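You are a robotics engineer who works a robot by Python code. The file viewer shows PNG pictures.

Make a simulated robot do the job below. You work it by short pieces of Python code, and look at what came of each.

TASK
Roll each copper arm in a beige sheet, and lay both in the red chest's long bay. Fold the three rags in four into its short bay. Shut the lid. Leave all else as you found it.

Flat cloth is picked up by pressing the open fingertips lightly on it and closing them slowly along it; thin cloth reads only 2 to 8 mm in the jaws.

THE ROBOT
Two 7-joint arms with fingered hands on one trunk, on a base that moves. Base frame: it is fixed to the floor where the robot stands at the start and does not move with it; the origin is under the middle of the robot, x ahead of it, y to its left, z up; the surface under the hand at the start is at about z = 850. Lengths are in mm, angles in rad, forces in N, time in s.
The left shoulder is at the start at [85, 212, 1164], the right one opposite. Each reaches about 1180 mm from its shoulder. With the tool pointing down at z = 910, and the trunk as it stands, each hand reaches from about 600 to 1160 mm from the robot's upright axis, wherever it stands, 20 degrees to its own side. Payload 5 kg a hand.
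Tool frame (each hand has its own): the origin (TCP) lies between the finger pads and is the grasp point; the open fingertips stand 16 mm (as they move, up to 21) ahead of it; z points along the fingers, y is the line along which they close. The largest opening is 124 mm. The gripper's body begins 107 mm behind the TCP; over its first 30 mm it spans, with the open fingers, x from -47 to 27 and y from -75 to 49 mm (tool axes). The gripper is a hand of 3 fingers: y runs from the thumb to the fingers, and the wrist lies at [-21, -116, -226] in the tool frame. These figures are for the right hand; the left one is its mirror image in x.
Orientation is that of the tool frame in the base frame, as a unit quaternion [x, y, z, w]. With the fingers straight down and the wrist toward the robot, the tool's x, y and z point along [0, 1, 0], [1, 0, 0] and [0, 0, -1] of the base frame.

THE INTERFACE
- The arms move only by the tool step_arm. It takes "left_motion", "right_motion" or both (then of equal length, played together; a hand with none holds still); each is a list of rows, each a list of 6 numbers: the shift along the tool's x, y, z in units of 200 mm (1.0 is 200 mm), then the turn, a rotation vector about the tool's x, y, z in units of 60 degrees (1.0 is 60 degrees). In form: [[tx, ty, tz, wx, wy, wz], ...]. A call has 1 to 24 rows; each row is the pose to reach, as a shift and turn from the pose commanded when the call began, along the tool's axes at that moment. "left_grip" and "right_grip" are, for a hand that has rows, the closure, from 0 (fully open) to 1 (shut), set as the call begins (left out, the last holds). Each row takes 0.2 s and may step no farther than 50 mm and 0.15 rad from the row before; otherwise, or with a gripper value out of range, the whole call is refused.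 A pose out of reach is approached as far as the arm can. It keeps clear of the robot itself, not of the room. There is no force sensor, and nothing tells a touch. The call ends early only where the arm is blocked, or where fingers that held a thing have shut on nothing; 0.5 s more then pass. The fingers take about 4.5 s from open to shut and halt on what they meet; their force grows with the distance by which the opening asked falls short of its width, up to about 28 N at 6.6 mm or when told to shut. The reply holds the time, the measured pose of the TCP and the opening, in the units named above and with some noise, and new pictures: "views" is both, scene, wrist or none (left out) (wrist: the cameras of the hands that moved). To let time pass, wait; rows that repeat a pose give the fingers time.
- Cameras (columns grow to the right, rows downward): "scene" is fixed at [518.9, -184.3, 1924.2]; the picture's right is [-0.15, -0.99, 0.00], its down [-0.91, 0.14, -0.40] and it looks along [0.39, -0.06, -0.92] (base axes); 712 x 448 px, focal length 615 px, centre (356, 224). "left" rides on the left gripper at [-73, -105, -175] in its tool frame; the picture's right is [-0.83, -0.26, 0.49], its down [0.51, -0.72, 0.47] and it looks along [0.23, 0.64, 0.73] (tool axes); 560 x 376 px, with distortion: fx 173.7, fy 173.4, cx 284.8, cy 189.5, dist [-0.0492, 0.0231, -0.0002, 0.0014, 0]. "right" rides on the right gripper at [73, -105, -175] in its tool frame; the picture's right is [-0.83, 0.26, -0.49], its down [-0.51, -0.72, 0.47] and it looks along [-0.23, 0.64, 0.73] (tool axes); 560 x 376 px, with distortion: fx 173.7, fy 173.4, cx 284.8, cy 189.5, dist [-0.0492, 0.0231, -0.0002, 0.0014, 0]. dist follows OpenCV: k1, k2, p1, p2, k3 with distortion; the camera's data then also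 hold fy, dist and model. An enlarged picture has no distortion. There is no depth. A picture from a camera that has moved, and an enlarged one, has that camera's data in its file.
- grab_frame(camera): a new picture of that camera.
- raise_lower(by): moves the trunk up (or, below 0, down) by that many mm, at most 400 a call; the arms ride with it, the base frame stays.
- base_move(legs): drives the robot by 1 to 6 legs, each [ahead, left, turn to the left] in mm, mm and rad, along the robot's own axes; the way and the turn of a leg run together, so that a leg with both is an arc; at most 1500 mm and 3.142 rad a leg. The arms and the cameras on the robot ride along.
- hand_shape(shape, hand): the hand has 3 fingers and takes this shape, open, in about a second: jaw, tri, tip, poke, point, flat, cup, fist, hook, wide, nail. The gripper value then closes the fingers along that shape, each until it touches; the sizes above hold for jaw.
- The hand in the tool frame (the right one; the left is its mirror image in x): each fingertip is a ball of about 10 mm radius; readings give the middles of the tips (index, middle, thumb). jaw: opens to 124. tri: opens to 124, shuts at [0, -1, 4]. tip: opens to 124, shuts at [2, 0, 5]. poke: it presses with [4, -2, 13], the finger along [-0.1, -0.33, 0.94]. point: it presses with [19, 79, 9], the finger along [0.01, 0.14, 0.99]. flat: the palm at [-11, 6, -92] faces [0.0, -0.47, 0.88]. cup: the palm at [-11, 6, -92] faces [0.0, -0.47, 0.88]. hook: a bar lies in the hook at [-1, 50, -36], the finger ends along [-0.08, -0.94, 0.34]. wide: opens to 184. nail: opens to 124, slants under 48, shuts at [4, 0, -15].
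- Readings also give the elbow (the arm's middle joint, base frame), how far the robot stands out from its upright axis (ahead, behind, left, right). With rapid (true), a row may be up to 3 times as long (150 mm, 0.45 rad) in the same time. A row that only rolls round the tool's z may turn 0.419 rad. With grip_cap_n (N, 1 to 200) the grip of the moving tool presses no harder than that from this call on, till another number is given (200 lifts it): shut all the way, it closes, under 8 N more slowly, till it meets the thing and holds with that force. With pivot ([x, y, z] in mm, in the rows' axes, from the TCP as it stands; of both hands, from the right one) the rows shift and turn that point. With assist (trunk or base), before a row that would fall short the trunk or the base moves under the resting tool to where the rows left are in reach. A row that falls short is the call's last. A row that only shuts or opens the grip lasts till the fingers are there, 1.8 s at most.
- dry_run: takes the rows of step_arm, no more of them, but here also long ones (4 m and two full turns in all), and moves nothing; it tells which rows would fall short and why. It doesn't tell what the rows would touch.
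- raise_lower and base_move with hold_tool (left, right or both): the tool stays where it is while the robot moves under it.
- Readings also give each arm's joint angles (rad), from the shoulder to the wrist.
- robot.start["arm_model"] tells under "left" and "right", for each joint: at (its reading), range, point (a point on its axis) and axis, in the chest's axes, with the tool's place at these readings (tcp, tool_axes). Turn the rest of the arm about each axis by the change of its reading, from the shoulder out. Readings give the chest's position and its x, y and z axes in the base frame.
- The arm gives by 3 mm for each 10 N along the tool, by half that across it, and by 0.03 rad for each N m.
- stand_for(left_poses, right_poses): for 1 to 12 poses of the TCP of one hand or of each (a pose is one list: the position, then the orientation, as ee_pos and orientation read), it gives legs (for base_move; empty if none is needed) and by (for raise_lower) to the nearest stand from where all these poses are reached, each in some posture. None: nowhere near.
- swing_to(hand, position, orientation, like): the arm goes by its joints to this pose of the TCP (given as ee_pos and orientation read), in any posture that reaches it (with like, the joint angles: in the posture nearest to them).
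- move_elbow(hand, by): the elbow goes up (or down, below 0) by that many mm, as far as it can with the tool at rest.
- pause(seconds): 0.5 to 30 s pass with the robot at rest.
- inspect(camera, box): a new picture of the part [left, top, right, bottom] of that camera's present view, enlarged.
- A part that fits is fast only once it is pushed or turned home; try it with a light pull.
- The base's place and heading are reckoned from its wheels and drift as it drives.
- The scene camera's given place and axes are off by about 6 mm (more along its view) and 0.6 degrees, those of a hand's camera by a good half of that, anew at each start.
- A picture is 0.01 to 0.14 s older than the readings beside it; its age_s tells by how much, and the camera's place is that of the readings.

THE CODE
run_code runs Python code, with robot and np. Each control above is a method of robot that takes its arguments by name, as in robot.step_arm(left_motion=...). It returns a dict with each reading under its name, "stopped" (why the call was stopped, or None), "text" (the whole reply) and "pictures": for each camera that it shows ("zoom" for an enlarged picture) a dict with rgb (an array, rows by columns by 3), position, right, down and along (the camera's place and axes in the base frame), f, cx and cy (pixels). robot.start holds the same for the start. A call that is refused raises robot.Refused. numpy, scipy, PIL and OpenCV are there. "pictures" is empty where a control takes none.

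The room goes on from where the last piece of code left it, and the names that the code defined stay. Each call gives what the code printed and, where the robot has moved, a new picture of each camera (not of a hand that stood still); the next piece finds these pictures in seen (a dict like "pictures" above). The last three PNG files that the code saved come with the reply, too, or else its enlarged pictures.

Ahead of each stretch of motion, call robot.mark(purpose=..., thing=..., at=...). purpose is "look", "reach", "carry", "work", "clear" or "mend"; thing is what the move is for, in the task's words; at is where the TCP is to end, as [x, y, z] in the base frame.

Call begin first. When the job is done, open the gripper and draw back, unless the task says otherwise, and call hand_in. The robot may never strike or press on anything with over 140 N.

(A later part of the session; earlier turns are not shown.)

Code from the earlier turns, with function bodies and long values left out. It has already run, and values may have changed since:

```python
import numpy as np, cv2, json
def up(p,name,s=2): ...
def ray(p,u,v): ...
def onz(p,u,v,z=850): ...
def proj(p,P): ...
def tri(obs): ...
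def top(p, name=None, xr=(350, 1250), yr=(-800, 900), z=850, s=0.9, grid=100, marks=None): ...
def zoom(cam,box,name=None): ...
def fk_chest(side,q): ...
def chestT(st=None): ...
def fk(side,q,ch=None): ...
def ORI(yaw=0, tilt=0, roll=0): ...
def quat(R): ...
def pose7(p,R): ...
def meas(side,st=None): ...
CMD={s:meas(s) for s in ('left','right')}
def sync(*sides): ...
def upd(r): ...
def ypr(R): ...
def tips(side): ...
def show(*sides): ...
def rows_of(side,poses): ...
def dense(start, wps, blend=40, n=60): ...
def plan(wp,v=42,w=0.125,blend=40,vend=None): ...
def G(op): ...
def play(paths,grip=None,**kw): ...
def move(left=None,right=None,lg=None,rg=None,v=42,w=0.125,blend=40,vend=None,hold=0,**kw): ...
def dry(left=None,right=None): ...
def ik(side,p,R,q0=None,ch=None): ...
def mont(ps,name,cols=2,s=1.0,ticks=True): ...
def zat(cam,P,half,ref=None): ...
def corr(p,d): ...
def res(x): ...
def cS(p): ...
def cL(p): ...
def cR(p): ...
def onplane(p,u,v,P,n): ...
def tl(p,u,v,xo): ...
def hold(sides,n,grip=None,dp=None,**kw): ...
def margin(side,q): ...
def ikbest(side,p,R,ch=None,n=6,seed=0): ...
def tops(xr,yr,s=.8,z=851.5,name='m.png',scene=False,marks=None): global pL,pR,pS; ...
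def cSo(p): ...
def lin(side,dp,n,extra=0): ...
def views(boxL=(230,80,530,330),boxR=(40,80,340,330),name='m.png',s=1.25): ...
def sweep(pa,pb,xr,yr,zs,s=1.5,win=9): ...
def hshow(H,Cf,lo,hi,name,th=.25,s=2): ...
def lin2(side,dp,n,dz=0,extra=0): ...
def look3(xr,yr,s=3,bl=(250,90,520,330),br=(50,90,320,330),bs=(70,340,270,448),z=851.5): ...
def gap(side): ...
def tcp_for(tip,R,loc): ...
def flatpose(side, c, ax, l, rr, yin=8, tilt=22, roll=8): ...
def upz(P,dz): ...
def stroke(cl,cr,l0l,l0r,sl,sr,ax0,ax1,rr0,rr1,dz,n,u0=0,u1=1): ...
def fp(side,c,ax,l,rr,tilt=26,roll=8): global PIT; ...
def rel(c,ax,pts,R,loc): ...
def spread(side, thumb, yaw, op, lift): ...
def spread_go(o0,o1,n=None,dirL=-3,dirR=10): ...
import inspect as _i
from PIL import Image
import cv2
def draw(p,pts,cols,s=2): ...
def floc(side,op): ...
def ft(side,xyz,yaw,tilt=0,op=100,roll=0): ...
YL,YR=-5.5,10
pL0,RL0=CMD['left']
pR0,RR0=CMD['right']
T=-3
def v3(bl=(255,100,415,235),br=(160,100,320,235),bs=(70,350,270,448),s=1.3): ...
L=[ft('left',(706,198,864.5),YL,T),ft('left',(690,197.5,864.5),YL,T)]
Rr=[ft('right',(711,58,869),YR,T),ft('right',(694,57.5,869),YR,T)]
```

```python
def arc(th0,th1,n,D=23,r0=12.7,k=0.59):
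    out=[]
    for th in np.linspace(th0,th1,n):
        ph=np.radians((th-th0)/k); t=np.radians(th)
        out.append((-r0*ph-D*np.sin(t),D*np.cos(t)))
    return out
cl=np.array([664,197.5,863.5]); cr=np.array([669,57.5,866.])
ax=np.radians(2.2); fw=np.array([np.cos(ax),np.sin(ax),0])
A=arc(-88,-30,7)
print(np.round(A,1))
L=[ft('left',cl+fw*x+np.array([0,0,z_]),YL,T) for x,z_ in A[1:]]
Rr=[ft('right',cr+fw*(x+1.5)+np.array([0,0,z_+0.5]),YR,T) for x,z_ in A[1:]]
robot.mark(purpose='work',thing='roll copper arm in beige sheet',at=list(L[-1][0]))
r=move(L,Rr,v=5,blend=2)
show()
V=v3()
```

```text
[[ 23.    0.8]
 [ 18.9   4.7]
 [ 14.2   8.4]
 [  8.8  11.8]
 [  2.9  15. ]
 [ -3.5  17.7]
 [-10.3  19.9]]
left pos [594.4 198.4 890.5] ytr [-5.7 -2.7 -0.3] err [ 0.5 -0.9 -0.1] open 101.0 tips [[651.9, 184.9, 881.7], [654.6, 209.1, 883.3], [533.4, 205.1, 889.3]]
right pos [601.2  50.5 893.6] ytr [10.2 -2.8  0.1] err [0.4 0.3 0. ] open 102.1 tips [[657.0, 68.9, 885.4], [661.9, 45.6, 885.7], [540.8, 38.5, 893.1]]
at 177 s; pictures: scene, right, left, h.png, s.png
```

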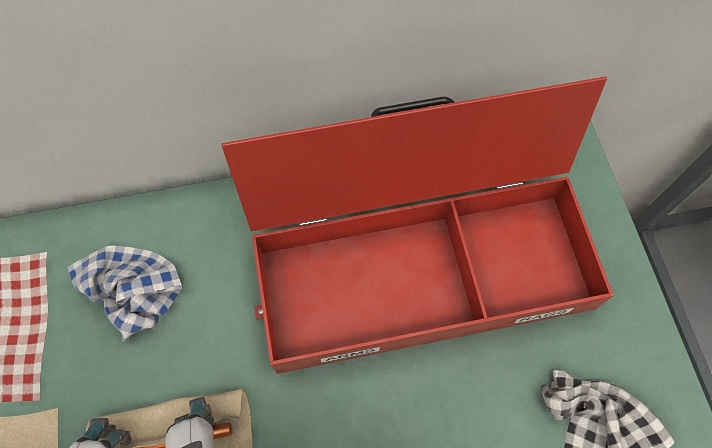

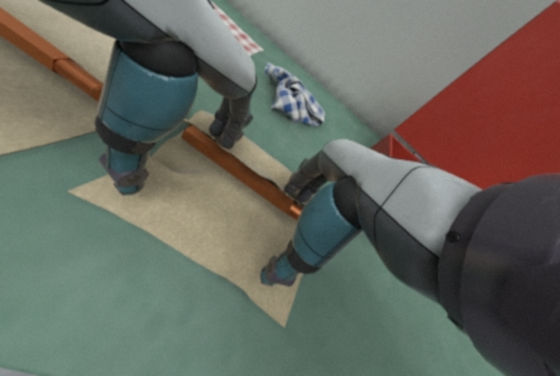

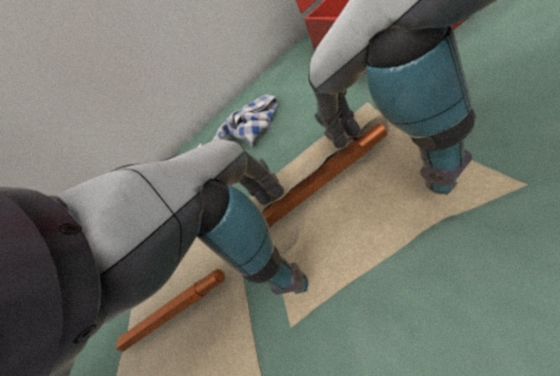

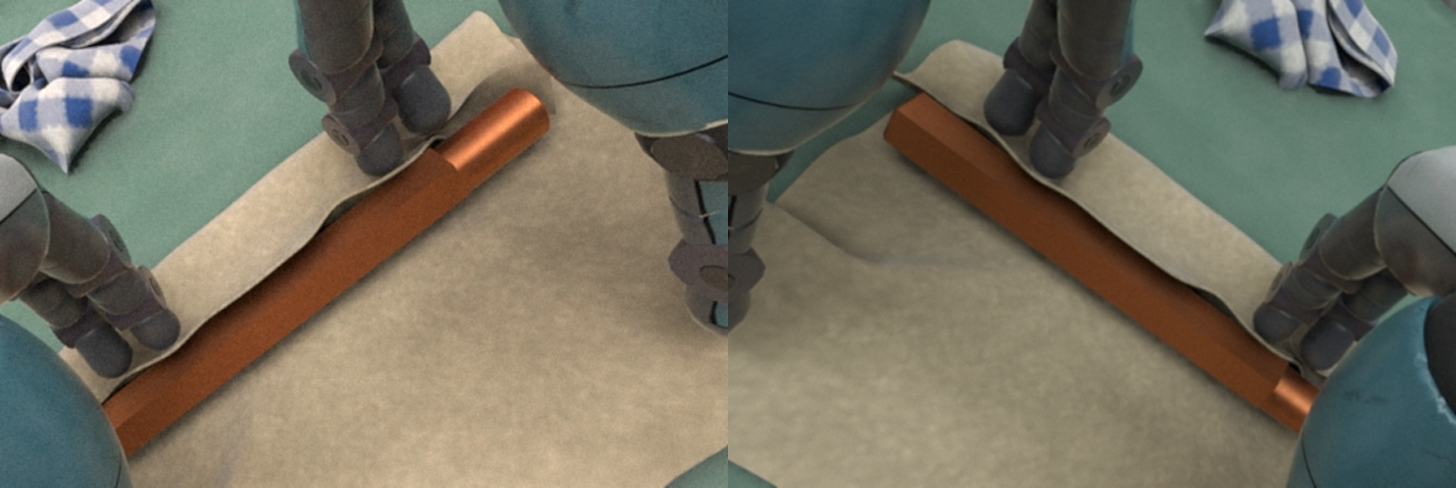

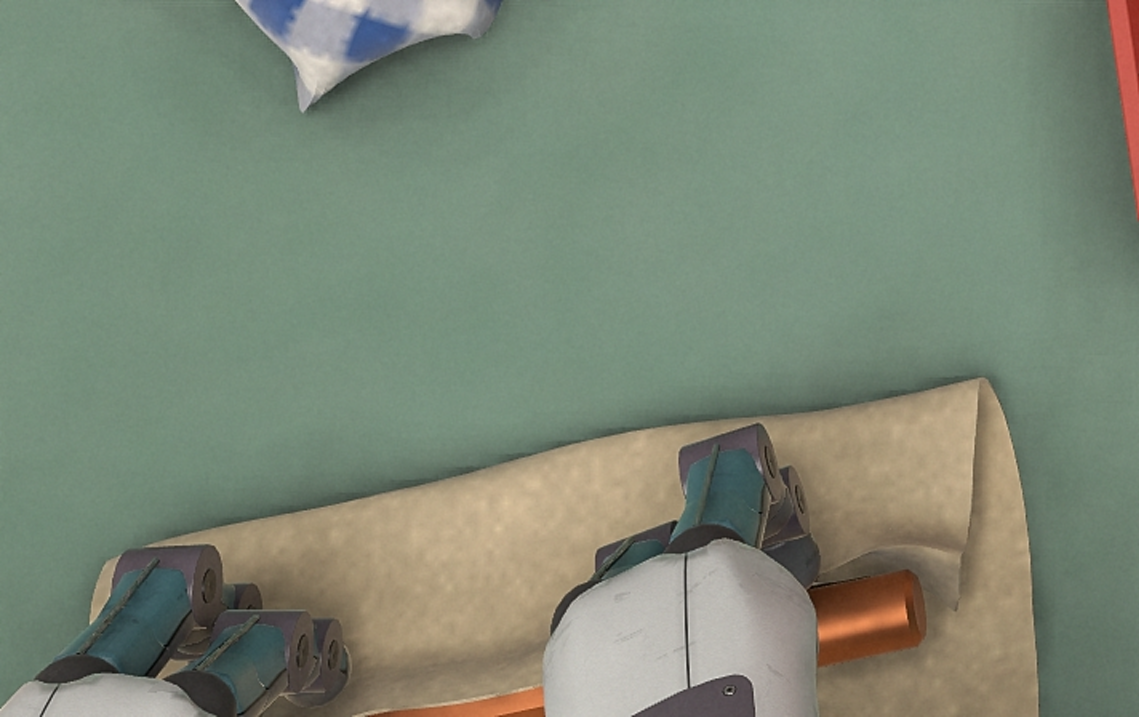

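```python
tops((480,720),(-40,280),s=2.2,z=851.5)
```

```text
at 177 s; pictures: m.png
```

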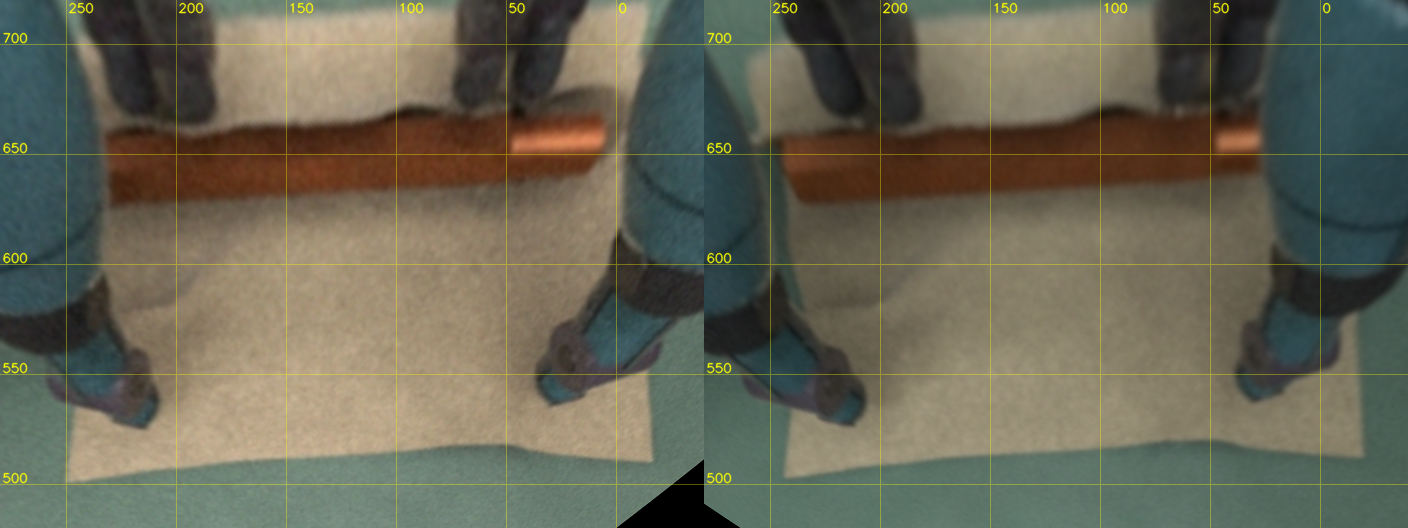

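```python
cl=np.array([636,197.,863.5]); cr=np.array([642,57.,866.])
A=[(9,19.3),(0,21.3),(-15.8,22.6),(-31.5,21.4),(-42,18.8)]
L=[ft('left',cl+fw*x+np.array([0,0,z_]),YL,T) for x,z_ in A]
Rr=[ft('right',cr+fw*(x+1)+np.array([0,0,z_+0.3]),YR,T) for x,z_ in A]
robot.mark(purpose='work',thing='roll copper arm in beige sheet',at=list(L[-1][0]))
r=move(L,Rr,v=6,blend=2)
show()
V=v3(bs=None)
tops((460,700),(-40,280),s=2.2,z=851.5)
```

```text
left pos [536.1 197.1 892.5] ytr [-5.7 -2.1  0.1] err [ 1.8 -0.5  3.1] open 100.4 tips [[594.8, 181.9, 887.6], [596.1, 206.8, 886.1], [475.2, 203.9, 890.7]]
right pos [542.3  49.1 895.3] ytr [10.4 -2.1  0. ] err [0.7 0.6 3.1] open 102.9 tips [[599.7, 68.5, 888.4], [605.2, 44.1, 888.0], [481.9, 36.9, 894.1]]
at 181 s; pictures: scene, right, left, h.png, m.png
```

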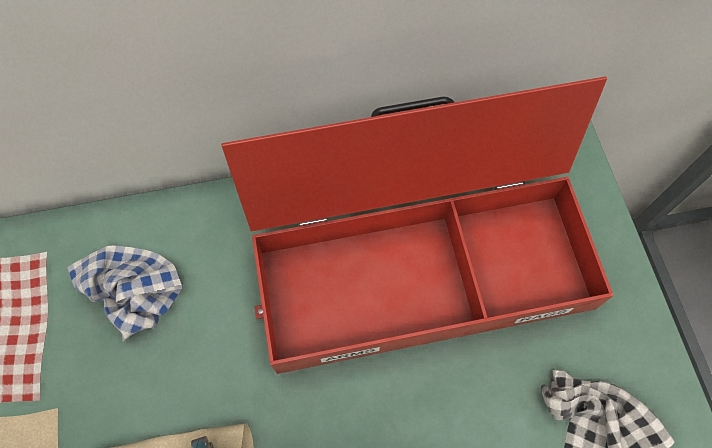

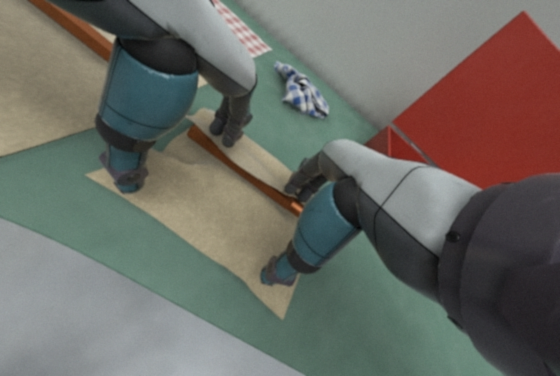

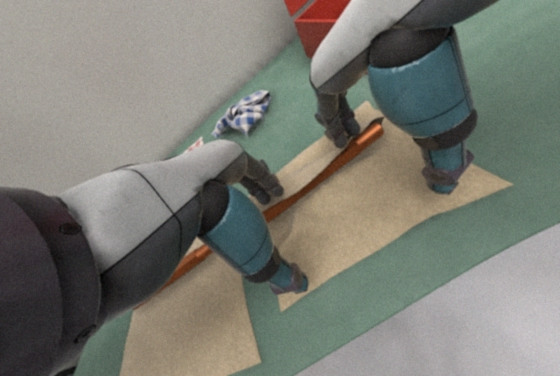

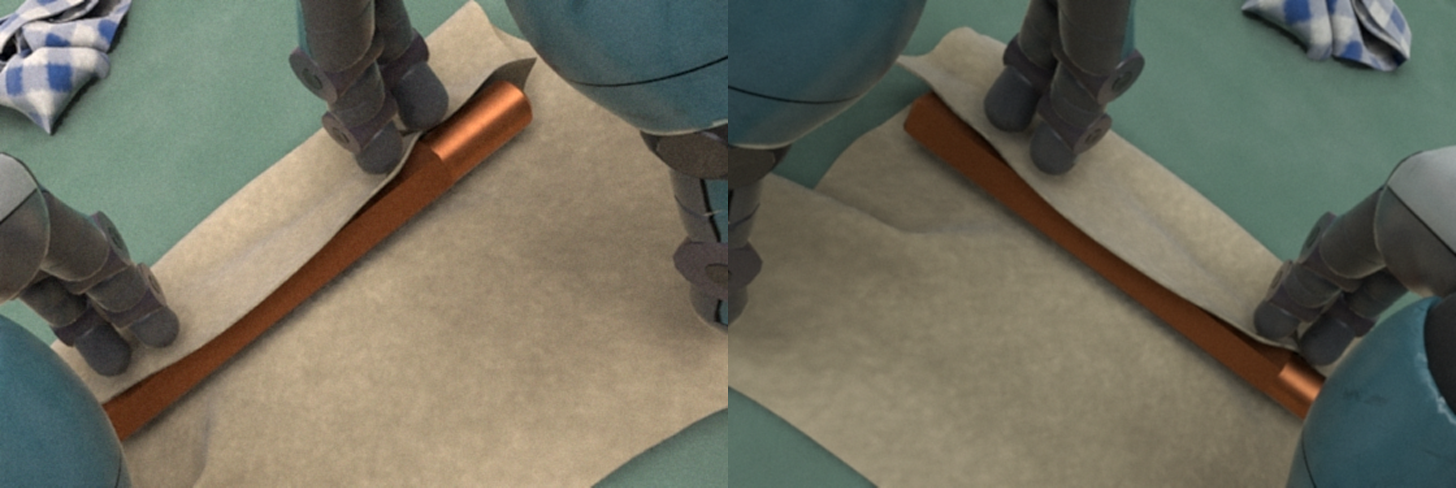

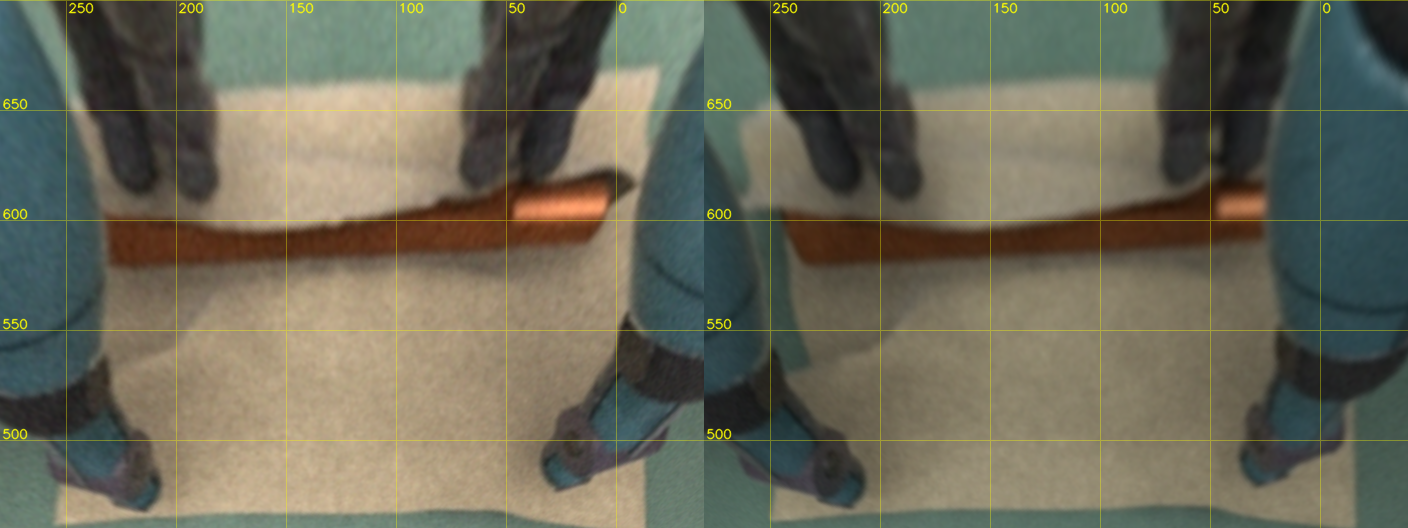

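```python
def floc(side,op):
    return np.array([3.5 if side=='left' else -3.5, op/2+10, 4.5])
ax=np.radians(2.8); fw=np.array([np.cos(ax),np.sin(ax),0]); UP=np.array([0,0,1.])
cl=np.array([588,195.,863.5]); cr=np.array([594.7,57.,866.])
YL,YR=-6,11
n=16
PL=[];PR=[]
for i in range(1,n+1):
    u=i/n
    op=max(22,100-5.5*i)
    tl=-3+21*u
    x=7-10*u
    zz=29 if i>1 else 26
    if i==n: zz=26
    PL.append(ft('left',cl+fw*x+UP*zz,YL,tl,op)); PR.append(ft('right',cr+fw*(x+0.5)+UP*zz,YR,tl,op))
for zz in (24,22.5):
    PL.append(ft('left',cl+fw*-3+UP*zz,YL,18,22)); PR.append(ft('right',cr+fw*-2.5+UP*(zz-0.3),YR,18,22))
d=dry(PL[3::4]+[PL[-1]],PR[3::4]+[PR[-1]])
def campos(side,P):
    p,R=P; M=R.as_matrix() if hasattr(R,'as_matrix') else R
    return p+M@np.array([-73 if side=='left' else 73,-105,-175])
print(campos('left',PL[-1]),campos('right',PR[-1]))
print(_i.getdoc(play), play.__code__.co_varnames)
```

```text
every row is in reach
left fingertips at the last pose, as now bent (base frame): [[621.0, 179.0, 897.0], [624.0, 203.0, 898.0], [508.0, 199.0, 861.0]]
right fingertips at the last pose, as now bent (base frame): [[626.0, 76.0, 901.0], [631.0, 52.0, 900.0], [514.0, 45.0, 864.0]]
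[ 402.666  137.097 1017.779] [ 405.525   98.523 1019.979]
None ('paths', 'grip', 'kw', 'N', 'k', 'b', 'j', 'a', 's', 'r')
at 185 s; pictures: scene
```

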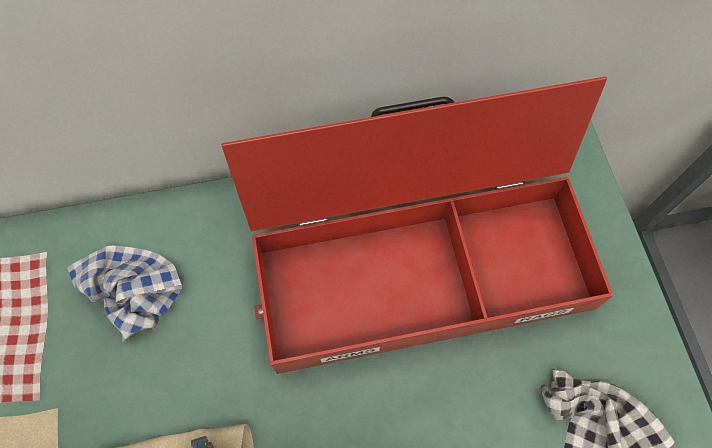

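```python
robot.mark(purpose='reach',thing='beige sheet on copper arm',at=list(PL[-1][0]))
r=play({'left':PL,'right':PR},{'left':G(22),'right':G(22)})
show()
V=v3(bs=None)
tops((460,700),(-40,280),s=2.2,z=851.5)
```

```text
left pos [563.8 193.3 885.2] ytr [-6.  18.1 -0.2] err [ 0.4 -0.3  1.4] open 19.4 tips [[583.6, 182.1, 887.5], [585.0, 206.8, 887.4], [545.1, 195.3, 874.9]]
right pos [570.   56.7 888.1] ytr [11.3 18.2 -0.1] err [-0.6  0.5  2.1] open 22.1 tips [[589.2, 69.0, 890.2], [594.6, 45.7, 889.5], [550.6, 51.6, 878.6]]
at 189 s; pictures: scene, right, left, h.png, m.png
```

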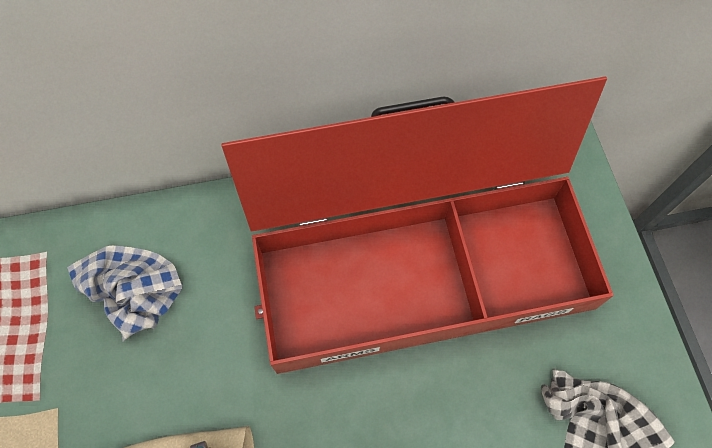

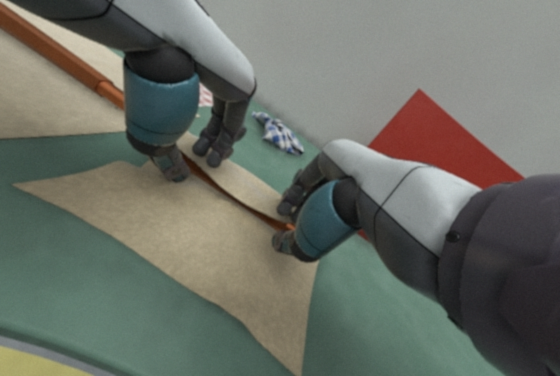

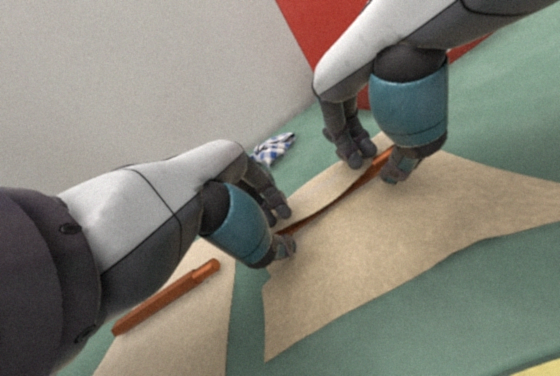

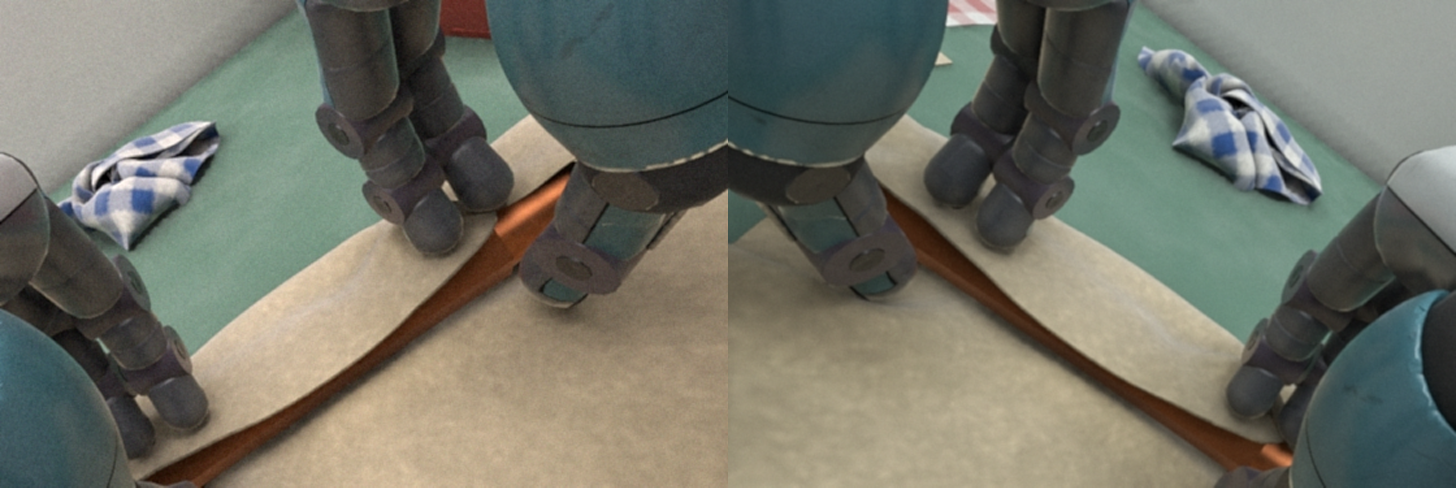

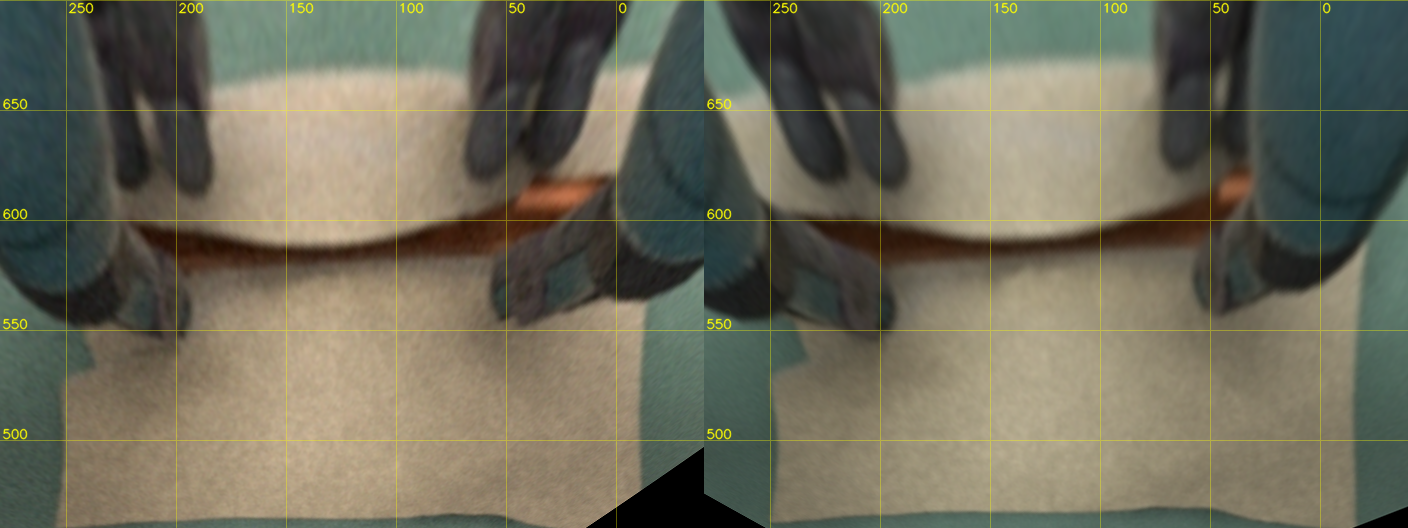

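```python
A=[(-9.7,22.9),(-16.5,22.3),(-23.3,20.4),(-29.5,17.5),(-31.8,14.5)]
L=[ft('left',cl+fw*x+UP*z_,YL,18,21) for x,z_ in A]
Rr=[ft('right',cr+fw*(x+0.5)+UP*z_,YR,18,22) for x,z_ in A]
robot.mark(purpose='work',thing='roll copper arm in beige sheet',at=list(L[-1][0]))
r=move(L,Rr,v=4.5,blend=2)
show()
V=v3(bl=(265,125,405,240),br=(170,125,310,240),bs=None)
tops((440,680),(-40,280),s=2.2,z=851.5)
```

```text
left pos [535.2 191.9 875.7] ytr [-6.  17.9 -0.3] err [ 0.1 -0.2 -0.2] open 19.2 tips [[555.0, 180.7, 877.9], [558.4, 204.8, 878.1], [516.4, 193.9, 865.5]]
right pos [541.2  54.9 879.8] ytr [11.2 17.9 -0. ] err [-0.6  0.1  1.5] open 22.4 tips [[560.4, 67.2, 881.8], [565.8, 43.9, 881.0], [521.7, 49.8, 870.4]]
at 192 s; pictures: scene, right, left, h.png, m.png
```

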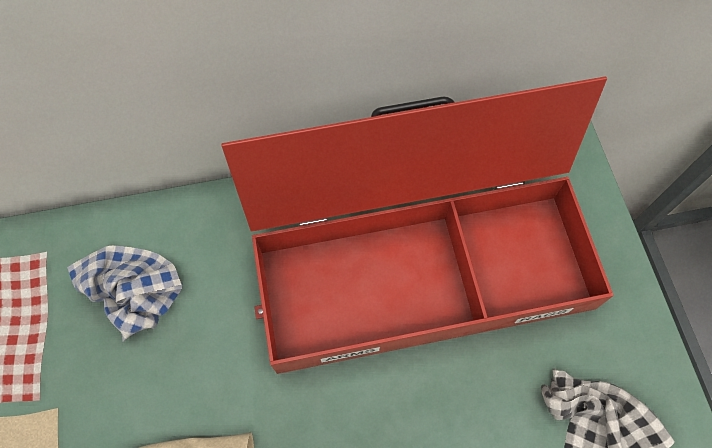

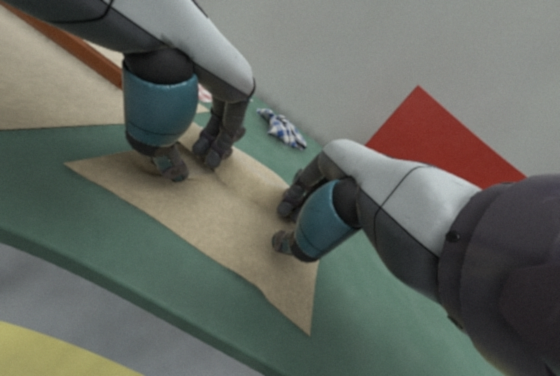

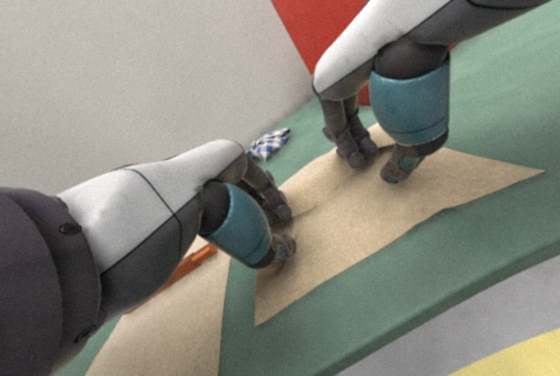

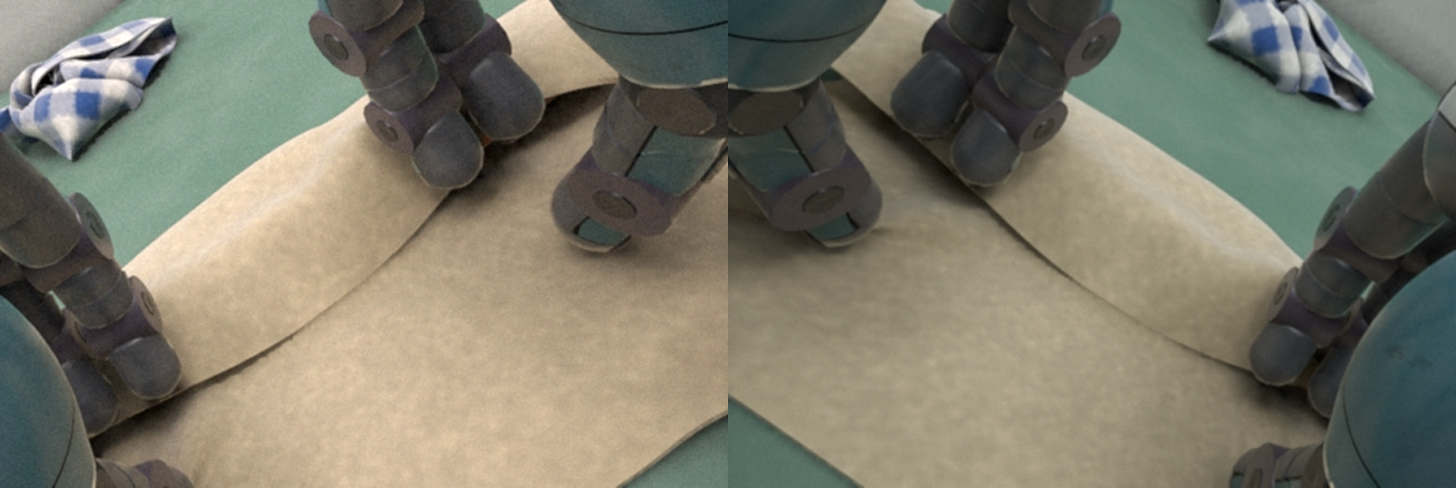

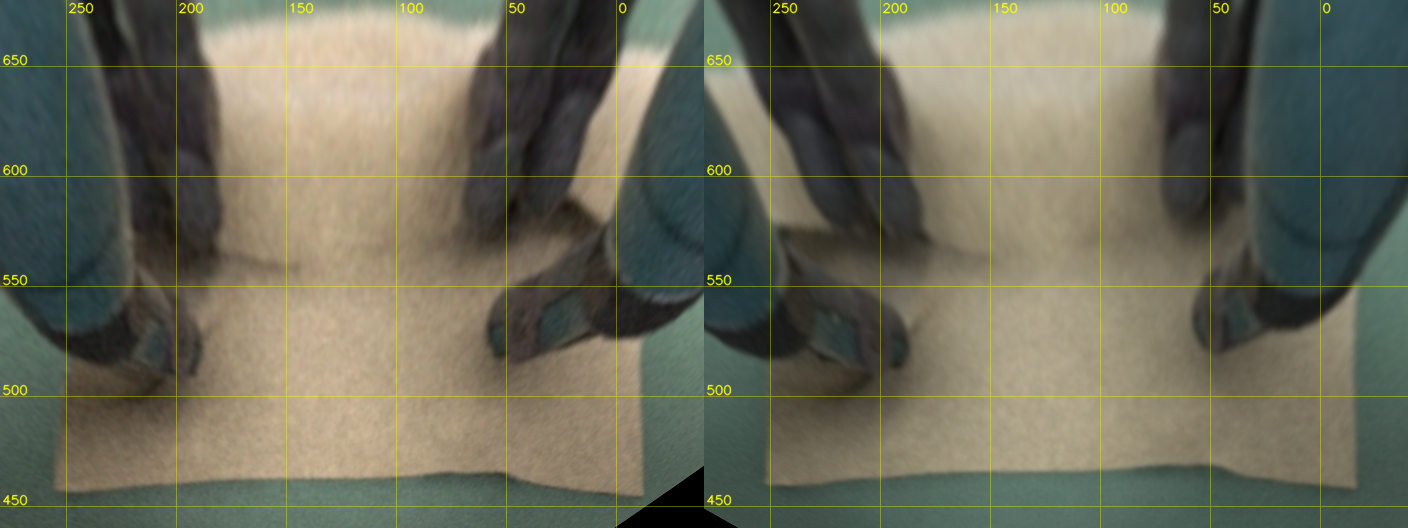

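```python
def tf(side,th,fg):
    "pose from thumb ball and mean finger ball; returns (pose, opening)"
    th=np.array(th,float); fg=np.array(fg,float); d=fg-th
    L_=np.sqrt(d@d-3.5**2); op=L_-20
    tilt=np.degrees(np.arcsin((d[2])/L_))+np.degrees(np.arctan2(1.0,L_))*0.5
    off=np.degrees(np.arctan2(3.5,np.hypot(d[0],d[1])))
    yaw=np.degrees(np.arctan2(d[1],d[0]))+(-off if side=='left' else off)
    return ft(side,fg,yaw,tilt,op),op,yaw,tilt
for sh in (0,8,16):
    a=tf('left',(516,194+sh,859.7),(657,193+sh,877.5)); b=tf('right',(522,50,864.2),(663,65,880.5))
    print(sh,a[1:],b[1:],campos('left',a[0]),campos('right',b[0]))
    d=robot.dry_run(**{k:v for k,v in {}.items()}) if False else dry([a[0]],[b[0]])
```

```text
0 (np.float64(122.07951998792788), np.float64(-1.8282541464098654), np.float64(7.398668059625002)) (np.float64(122.68650952350049), np.float64(7.486424664522918), np.float64(6.760358252958351)) [ 456.971  122.846 1032.836] [ 458.458  115.279 1037.993]
every row is in reach
left fingertips at the last pose, as now bent (base frame): [[608.0, 181.0, 871.0], [609.0, 205.0, 871.0], [566.0, 192.0, 866.0]]
right fingertips at the last pose, as now bent (base frame): [[610.0, 70.0, 875.0], [614.0, 48.0, 875.0], [570.0, 57.0, 872.0]]
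8 (np.float64(122.07951998792788), np.float64(-1.8282541464098654), np.float64(7.398668059625002)) (np.float64(122.68650952350049), np.float64(7.486424664522918), np.float64(6.760358252958351)) [ 456.971  130.846 1032.836] [ 458.458  115.279 1037.993]
every row is in reach
left fingertips at the last pose, as now bent (base frame): [[608.0, 189.0, 871.0], [609.0, 213.0, 871.0], [566.0, 200.0, 866.0]]
right fingertips at the last pose, as now bent (base frame): [[610.0, 70.0, 875.0], [614.0, 48.0, 875.0], [570.0, 57.0, 872.0]]
16 (np.float64(122.07951998792788), np.float64(-1.8282541464098654), np.float64(7.398668059625002)) (np.float64(122.68650952350049), np.float64(7.486424664522918), np.float64(6.760358252958351)) [ 456.971  138.846 1032.836] [ 458.458  115.279 1037.993]
every row is in reach
left fingertips at the last pose, as now bent (base frame): [[608.0, 197.0, 871.0], [609.0, 221.0, 871.0], [566.0, 208.0, 866.0]]
right fingertips at the last pose, as now bent (base frame): [[610.0, 70.0, 875.0], [614.0, 48.0, 875.0], [570.0, 57.0, 872.0]]
at 192 s; pictures: scene
```

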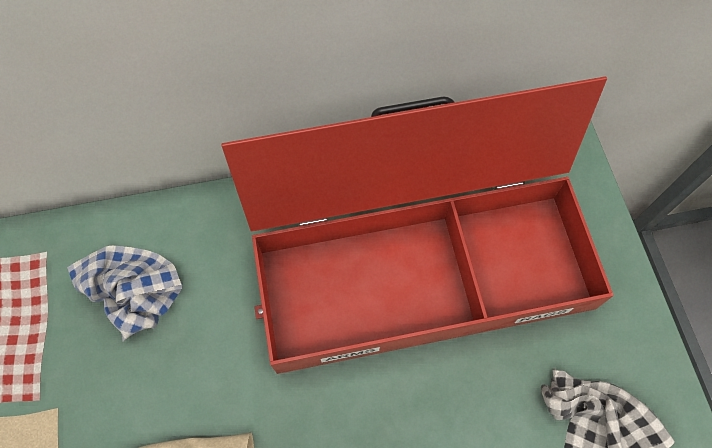

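```python
thL=np.array([517,213,859.8]); thR=np.array([522.5,50,864.0])
f0L=np.array([555,208,877.3]); f0R=np.array([561.5,55.5,880.0])
f1L=np.array([657,205,877.3]); f1R=np.array([662.5,65,880.0])
def sp(side,op):
    th,f0,f1=(thL,f0L,f1L) if side=='left' else (thR,f0R,f1R)
    lo,hi=-0.2,1.2
    for _ in range(30):
        u=(lo+hi)/2
        if tf(side,th,f0+(f1-f0)*u)[1]<op: lo=u
        else: hi=u
    return tf(side,th,f0+(f1-f0)*u)[0]
print(tf('left',thL,f0L)[1:],tf('right',thR,f0R)[1:])
robot.mark(purpose='work',thing='tighten beige sheet round copper arm',at=list(sp('left',62)[0]))
a=ft('left',(553.5,203,879),-9,19,21); b=ft('right',(562.3,55.5,880.3),11.5,20.5,22)
PL=[ft('left',(554,196,879),-7,18,21),a,ft('left',(554,208,878),-12,22,21),sp('left',22)]
PR=[CMD['right'],b,ft('right',(562,55.5,880.2),12,22,22),sp('right',22)]
r=play({'left':PL,'right':PR},{})
show()
def spgo(o0,o1):
    n=int(np.ceil(abs(o1-o0)/5.5))
    ops=[min(o1,o0+5.5*i) if o1>o0 else max(o1,o0-5.5*i) for i in range(1,n+1)]
    return play({'left':[sp('left',o) for o in ops],'right':[sp('right',o) for o in ops]},{'left':G(o1),'right':G(o1)})
r=spgo(22,55)
show()
V=v3(bl=(255,100,415,235),br=(160,100,320,235),bs=(70,350,270,448))
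```

```text
(np.float64(21.98809355043403), np.float64(-12.713531438889035), np.float64(25.31392254514005)) (np.float64(22.36744032862972), np.float64(13.105445511870487), np.float64(22.864152270058906))
left pos [533.7 208.3 874.5] ytr [-12.7  25.6  -0. ] err [-0.1 -0.9  2.1] open 21.3 tips [[551.5, 194.9, 879.5], [557.7, 218.6, 879.8], [517.9, 212.0, 863.4]]
right pos [538.1  54.3 877.8] ytr [13.4 22.9  0.1] err [-1.7  0.2  1.9] open 22.4 tips [[556.6, 67.2, 881.7], [562.9, 44.2, 880.9], [521.2, 49.3, 867.6]]
left pos [552.5 208.3 873.1] ytr [-7.6 14.  -0.2] err [ 0.4 -0.1  0.4] open 28.1 tips [[568.8, 198.0, 873.8], [576.3, 220.1, 874.8], [534.8, 209.4, 867.2]]
right pos [557.   56.  877.4] ytr [ 9.7 12.6  0.1] err [-0.7  0.1  1.3] open 38.9 tips [[580.6, 68.6, 878.9], [588.3, 46.3, 879.7], [534.4, 53.0, 870.4]]
at 196 s; pictures: scene, right, left, h.png, s.png
```

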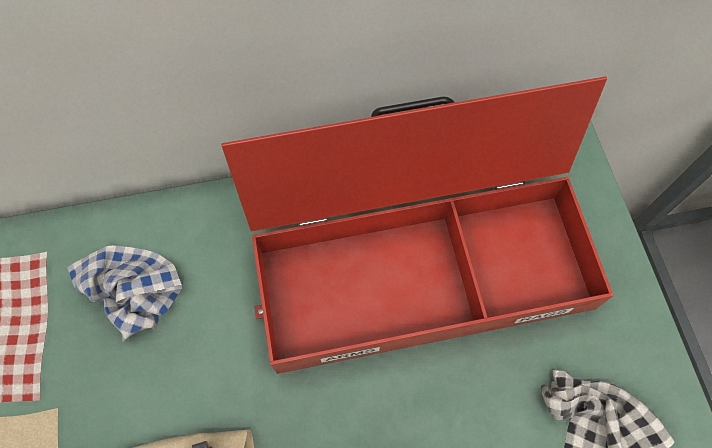

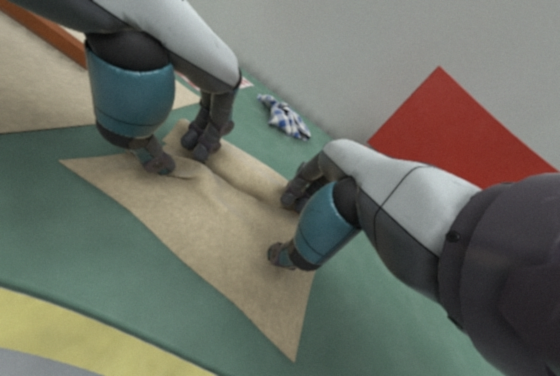

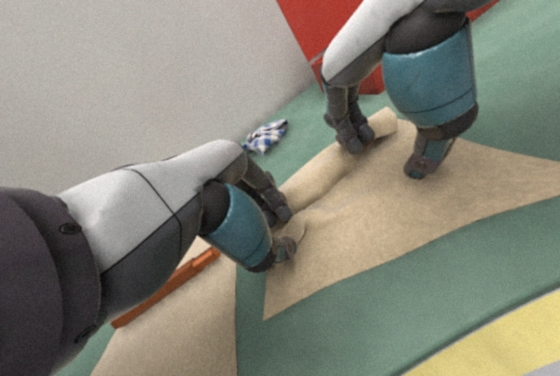

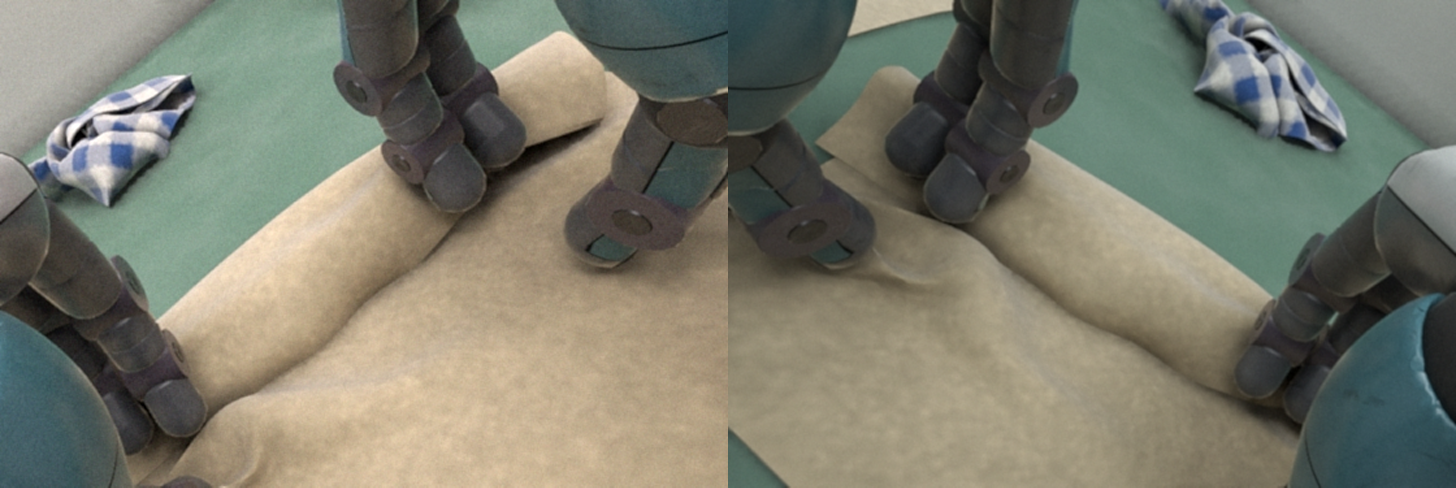

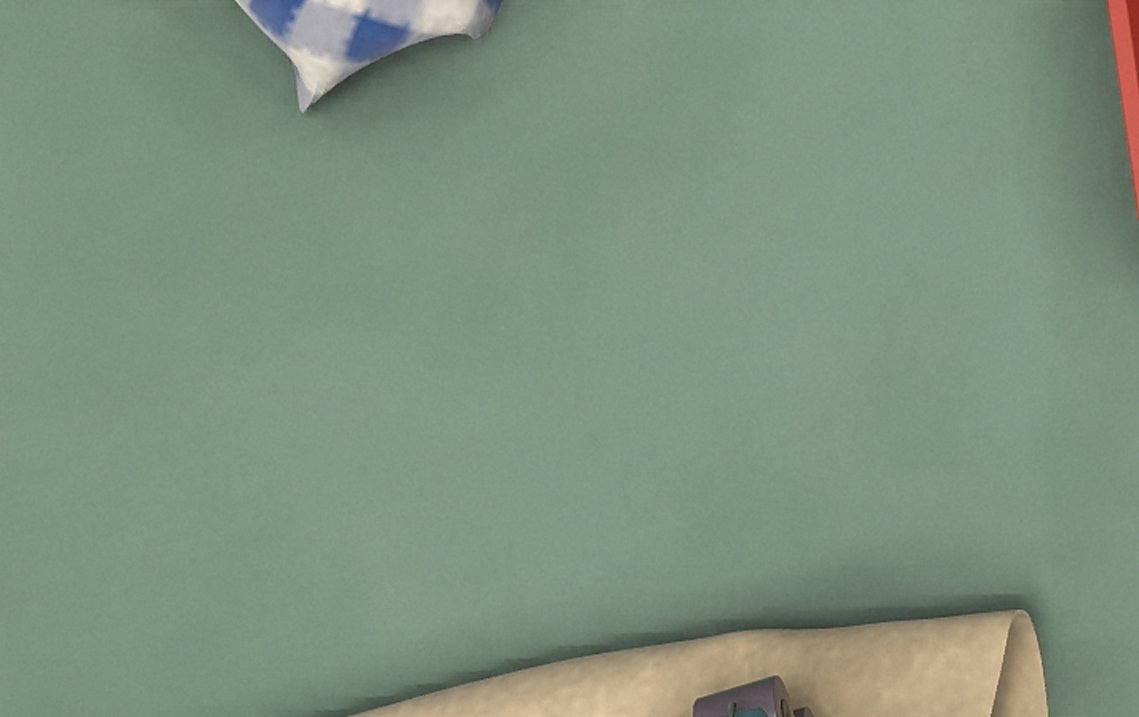

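```python
print(r['stopped']); print(r['text'])
tops((440,680),(-40,280),s=2.2,z=851.5)
```

```text
None
time_s: 195.0
left_ee_pos: [552.5, 208.3, 873.1]
left_orientation: [0.747, 0.654, 0.079, 0.093]
left_opening: 28.1
left_shape: jaw
left_fingertips: [[-8.0, 17.2, 3.6], [14.8, 21.8, 3.6], [-1.2, -18.6, 1.4]]
left_joint angles: [1.78, 0.452, -1.932, 1.988, 0.318, -1.3, 1.78]
left_elbow: [376.2, 667.9, 1216.0]
right_ee_pos: [557.0, 56.0, 877.4]
right_orientation: [0.641, 0.76, 0.084, 0.07]
right_opening: 38.9
right_shape: jaw
right_fingertips: [[8.4, 25.1, 4.1], [-14.8, 29.0, 4.1], [0.9, -23.8, 1.9]]
right_joint angles: [-0.852, 2.313, 0.543, 2.103, 0.096, -0.766, 2.026]
right_elbow: [264.1, -274.0, 1385.8]
left joints allow a turn about the tool's z of: [1.571, -0.873]
right joints allow a turn about the tool's z of: [1.745, -5.934]
trunk travel left (down, up): [-487.0, 76.0]
robot x, y, heading: [-112.5, 280.9, -0.005]
stands out: [740.0, 260.0, 470.0, 650.0]
chest position: [-81.0, 278.3, 1306.7]
chest axes: [[0.9321, -0.0016, -0.3621], [0.0018, 1.0, 0.0], [0.3621, -0.0006, 0.9321]]
at 196 s; pictures: m.png
```

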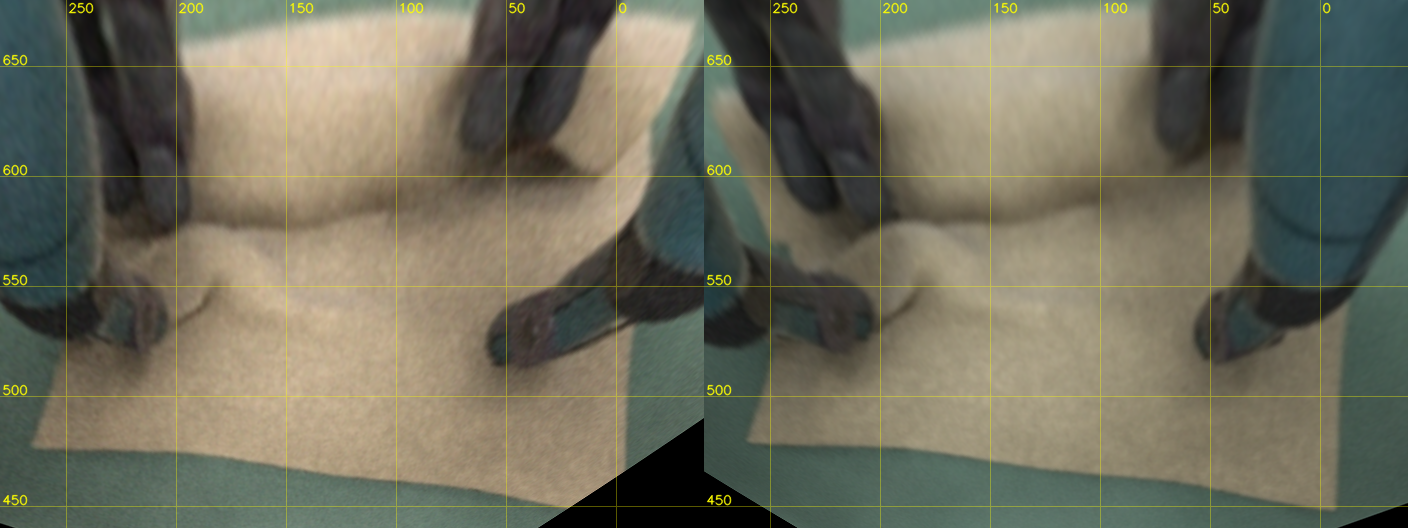

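```python
g=robot.grab_frame(camera='left')
print(g['text'][:900])
```

```text
taken
at 196 s; pictures: none, as the robot has not moved
```

```python
d=dry([CMD['left']],[CMD['right']])
print(robot.start.keys())
print(seen.keys())
```

```text
every row is in reach
left fingertips at the last pose, as now bent (base frame): [[570.0, 196.0, 872.0], [575.0, 220.0, 873.0], [531.0, 211.0, 864.0]]
right fingertips at the last pose, as now bent (base frame): [[592.0, 70.0, 880.0], [597.0, 47.0, 880.0], [522.0, 50.0, 865.0]]
dict_keys(['stopped', 'text', 'time_s', 'left_ee_pos', 'left_orientation', 'left_opening', 'left_shape', 'left_fingertips', 'left_joint angles', 'left_elbow', 'right_ee_pos', 'right_orientation', 'right_opening', 'right_shape', 'right_fingertips', 'right_joint angles', 'right_elbow', 'trunk travel left (down, up)', 'robot x, y, heading', 'stands out', 'chest position', 'chest axes', 'pictures', 'arm_model'])
dict_keys(['scene', 'right', 'left'])
at 196 s; pictures: scene
```

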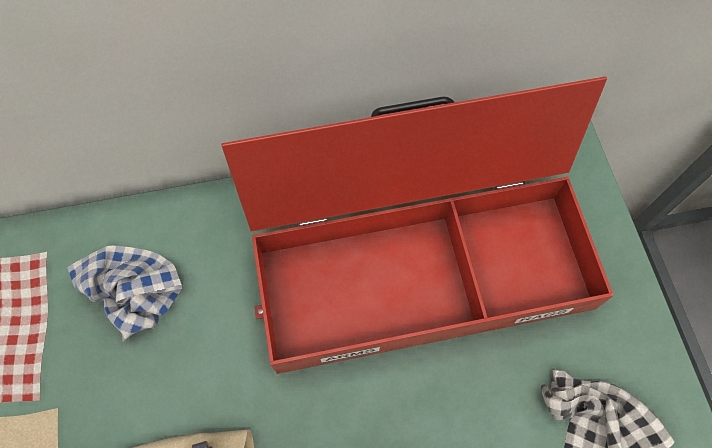

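```python
r=play({'left':[CMD['left']]*5},{'left':G(56)})
show()
print(r['left_fingertips'], r['stopped'])
V=v3(bl=(255,100,415,235),br=(160,100,320,235),bs=None)
```

```text
left pos [552.2 208.2 873.3] ytr [-7.6 14.  -0.2] err [ 0.1 -0.2  0.6] open 43.7 tips [[579.4, 195.4, 876.2], [588.3, 218.5, 877.5], [525.3, 211.5, 863.7]]
right pos [556.8  56.1 878.6] ytr [ 9.7 12.4  0.1] err [-0.9  0.2  2.5] open 54.8 tips [[592.0, 70.6, 881.9], [596.3, 46.7, 881.4], [520.4, 49.6, 865.8]]
[[-9.1, 28.5, 4.2], [15.0, 34.4, 4.2], [-0.3, -28.6, 2.8]] None
at 198 s; pictures: scene, left, h.png
```

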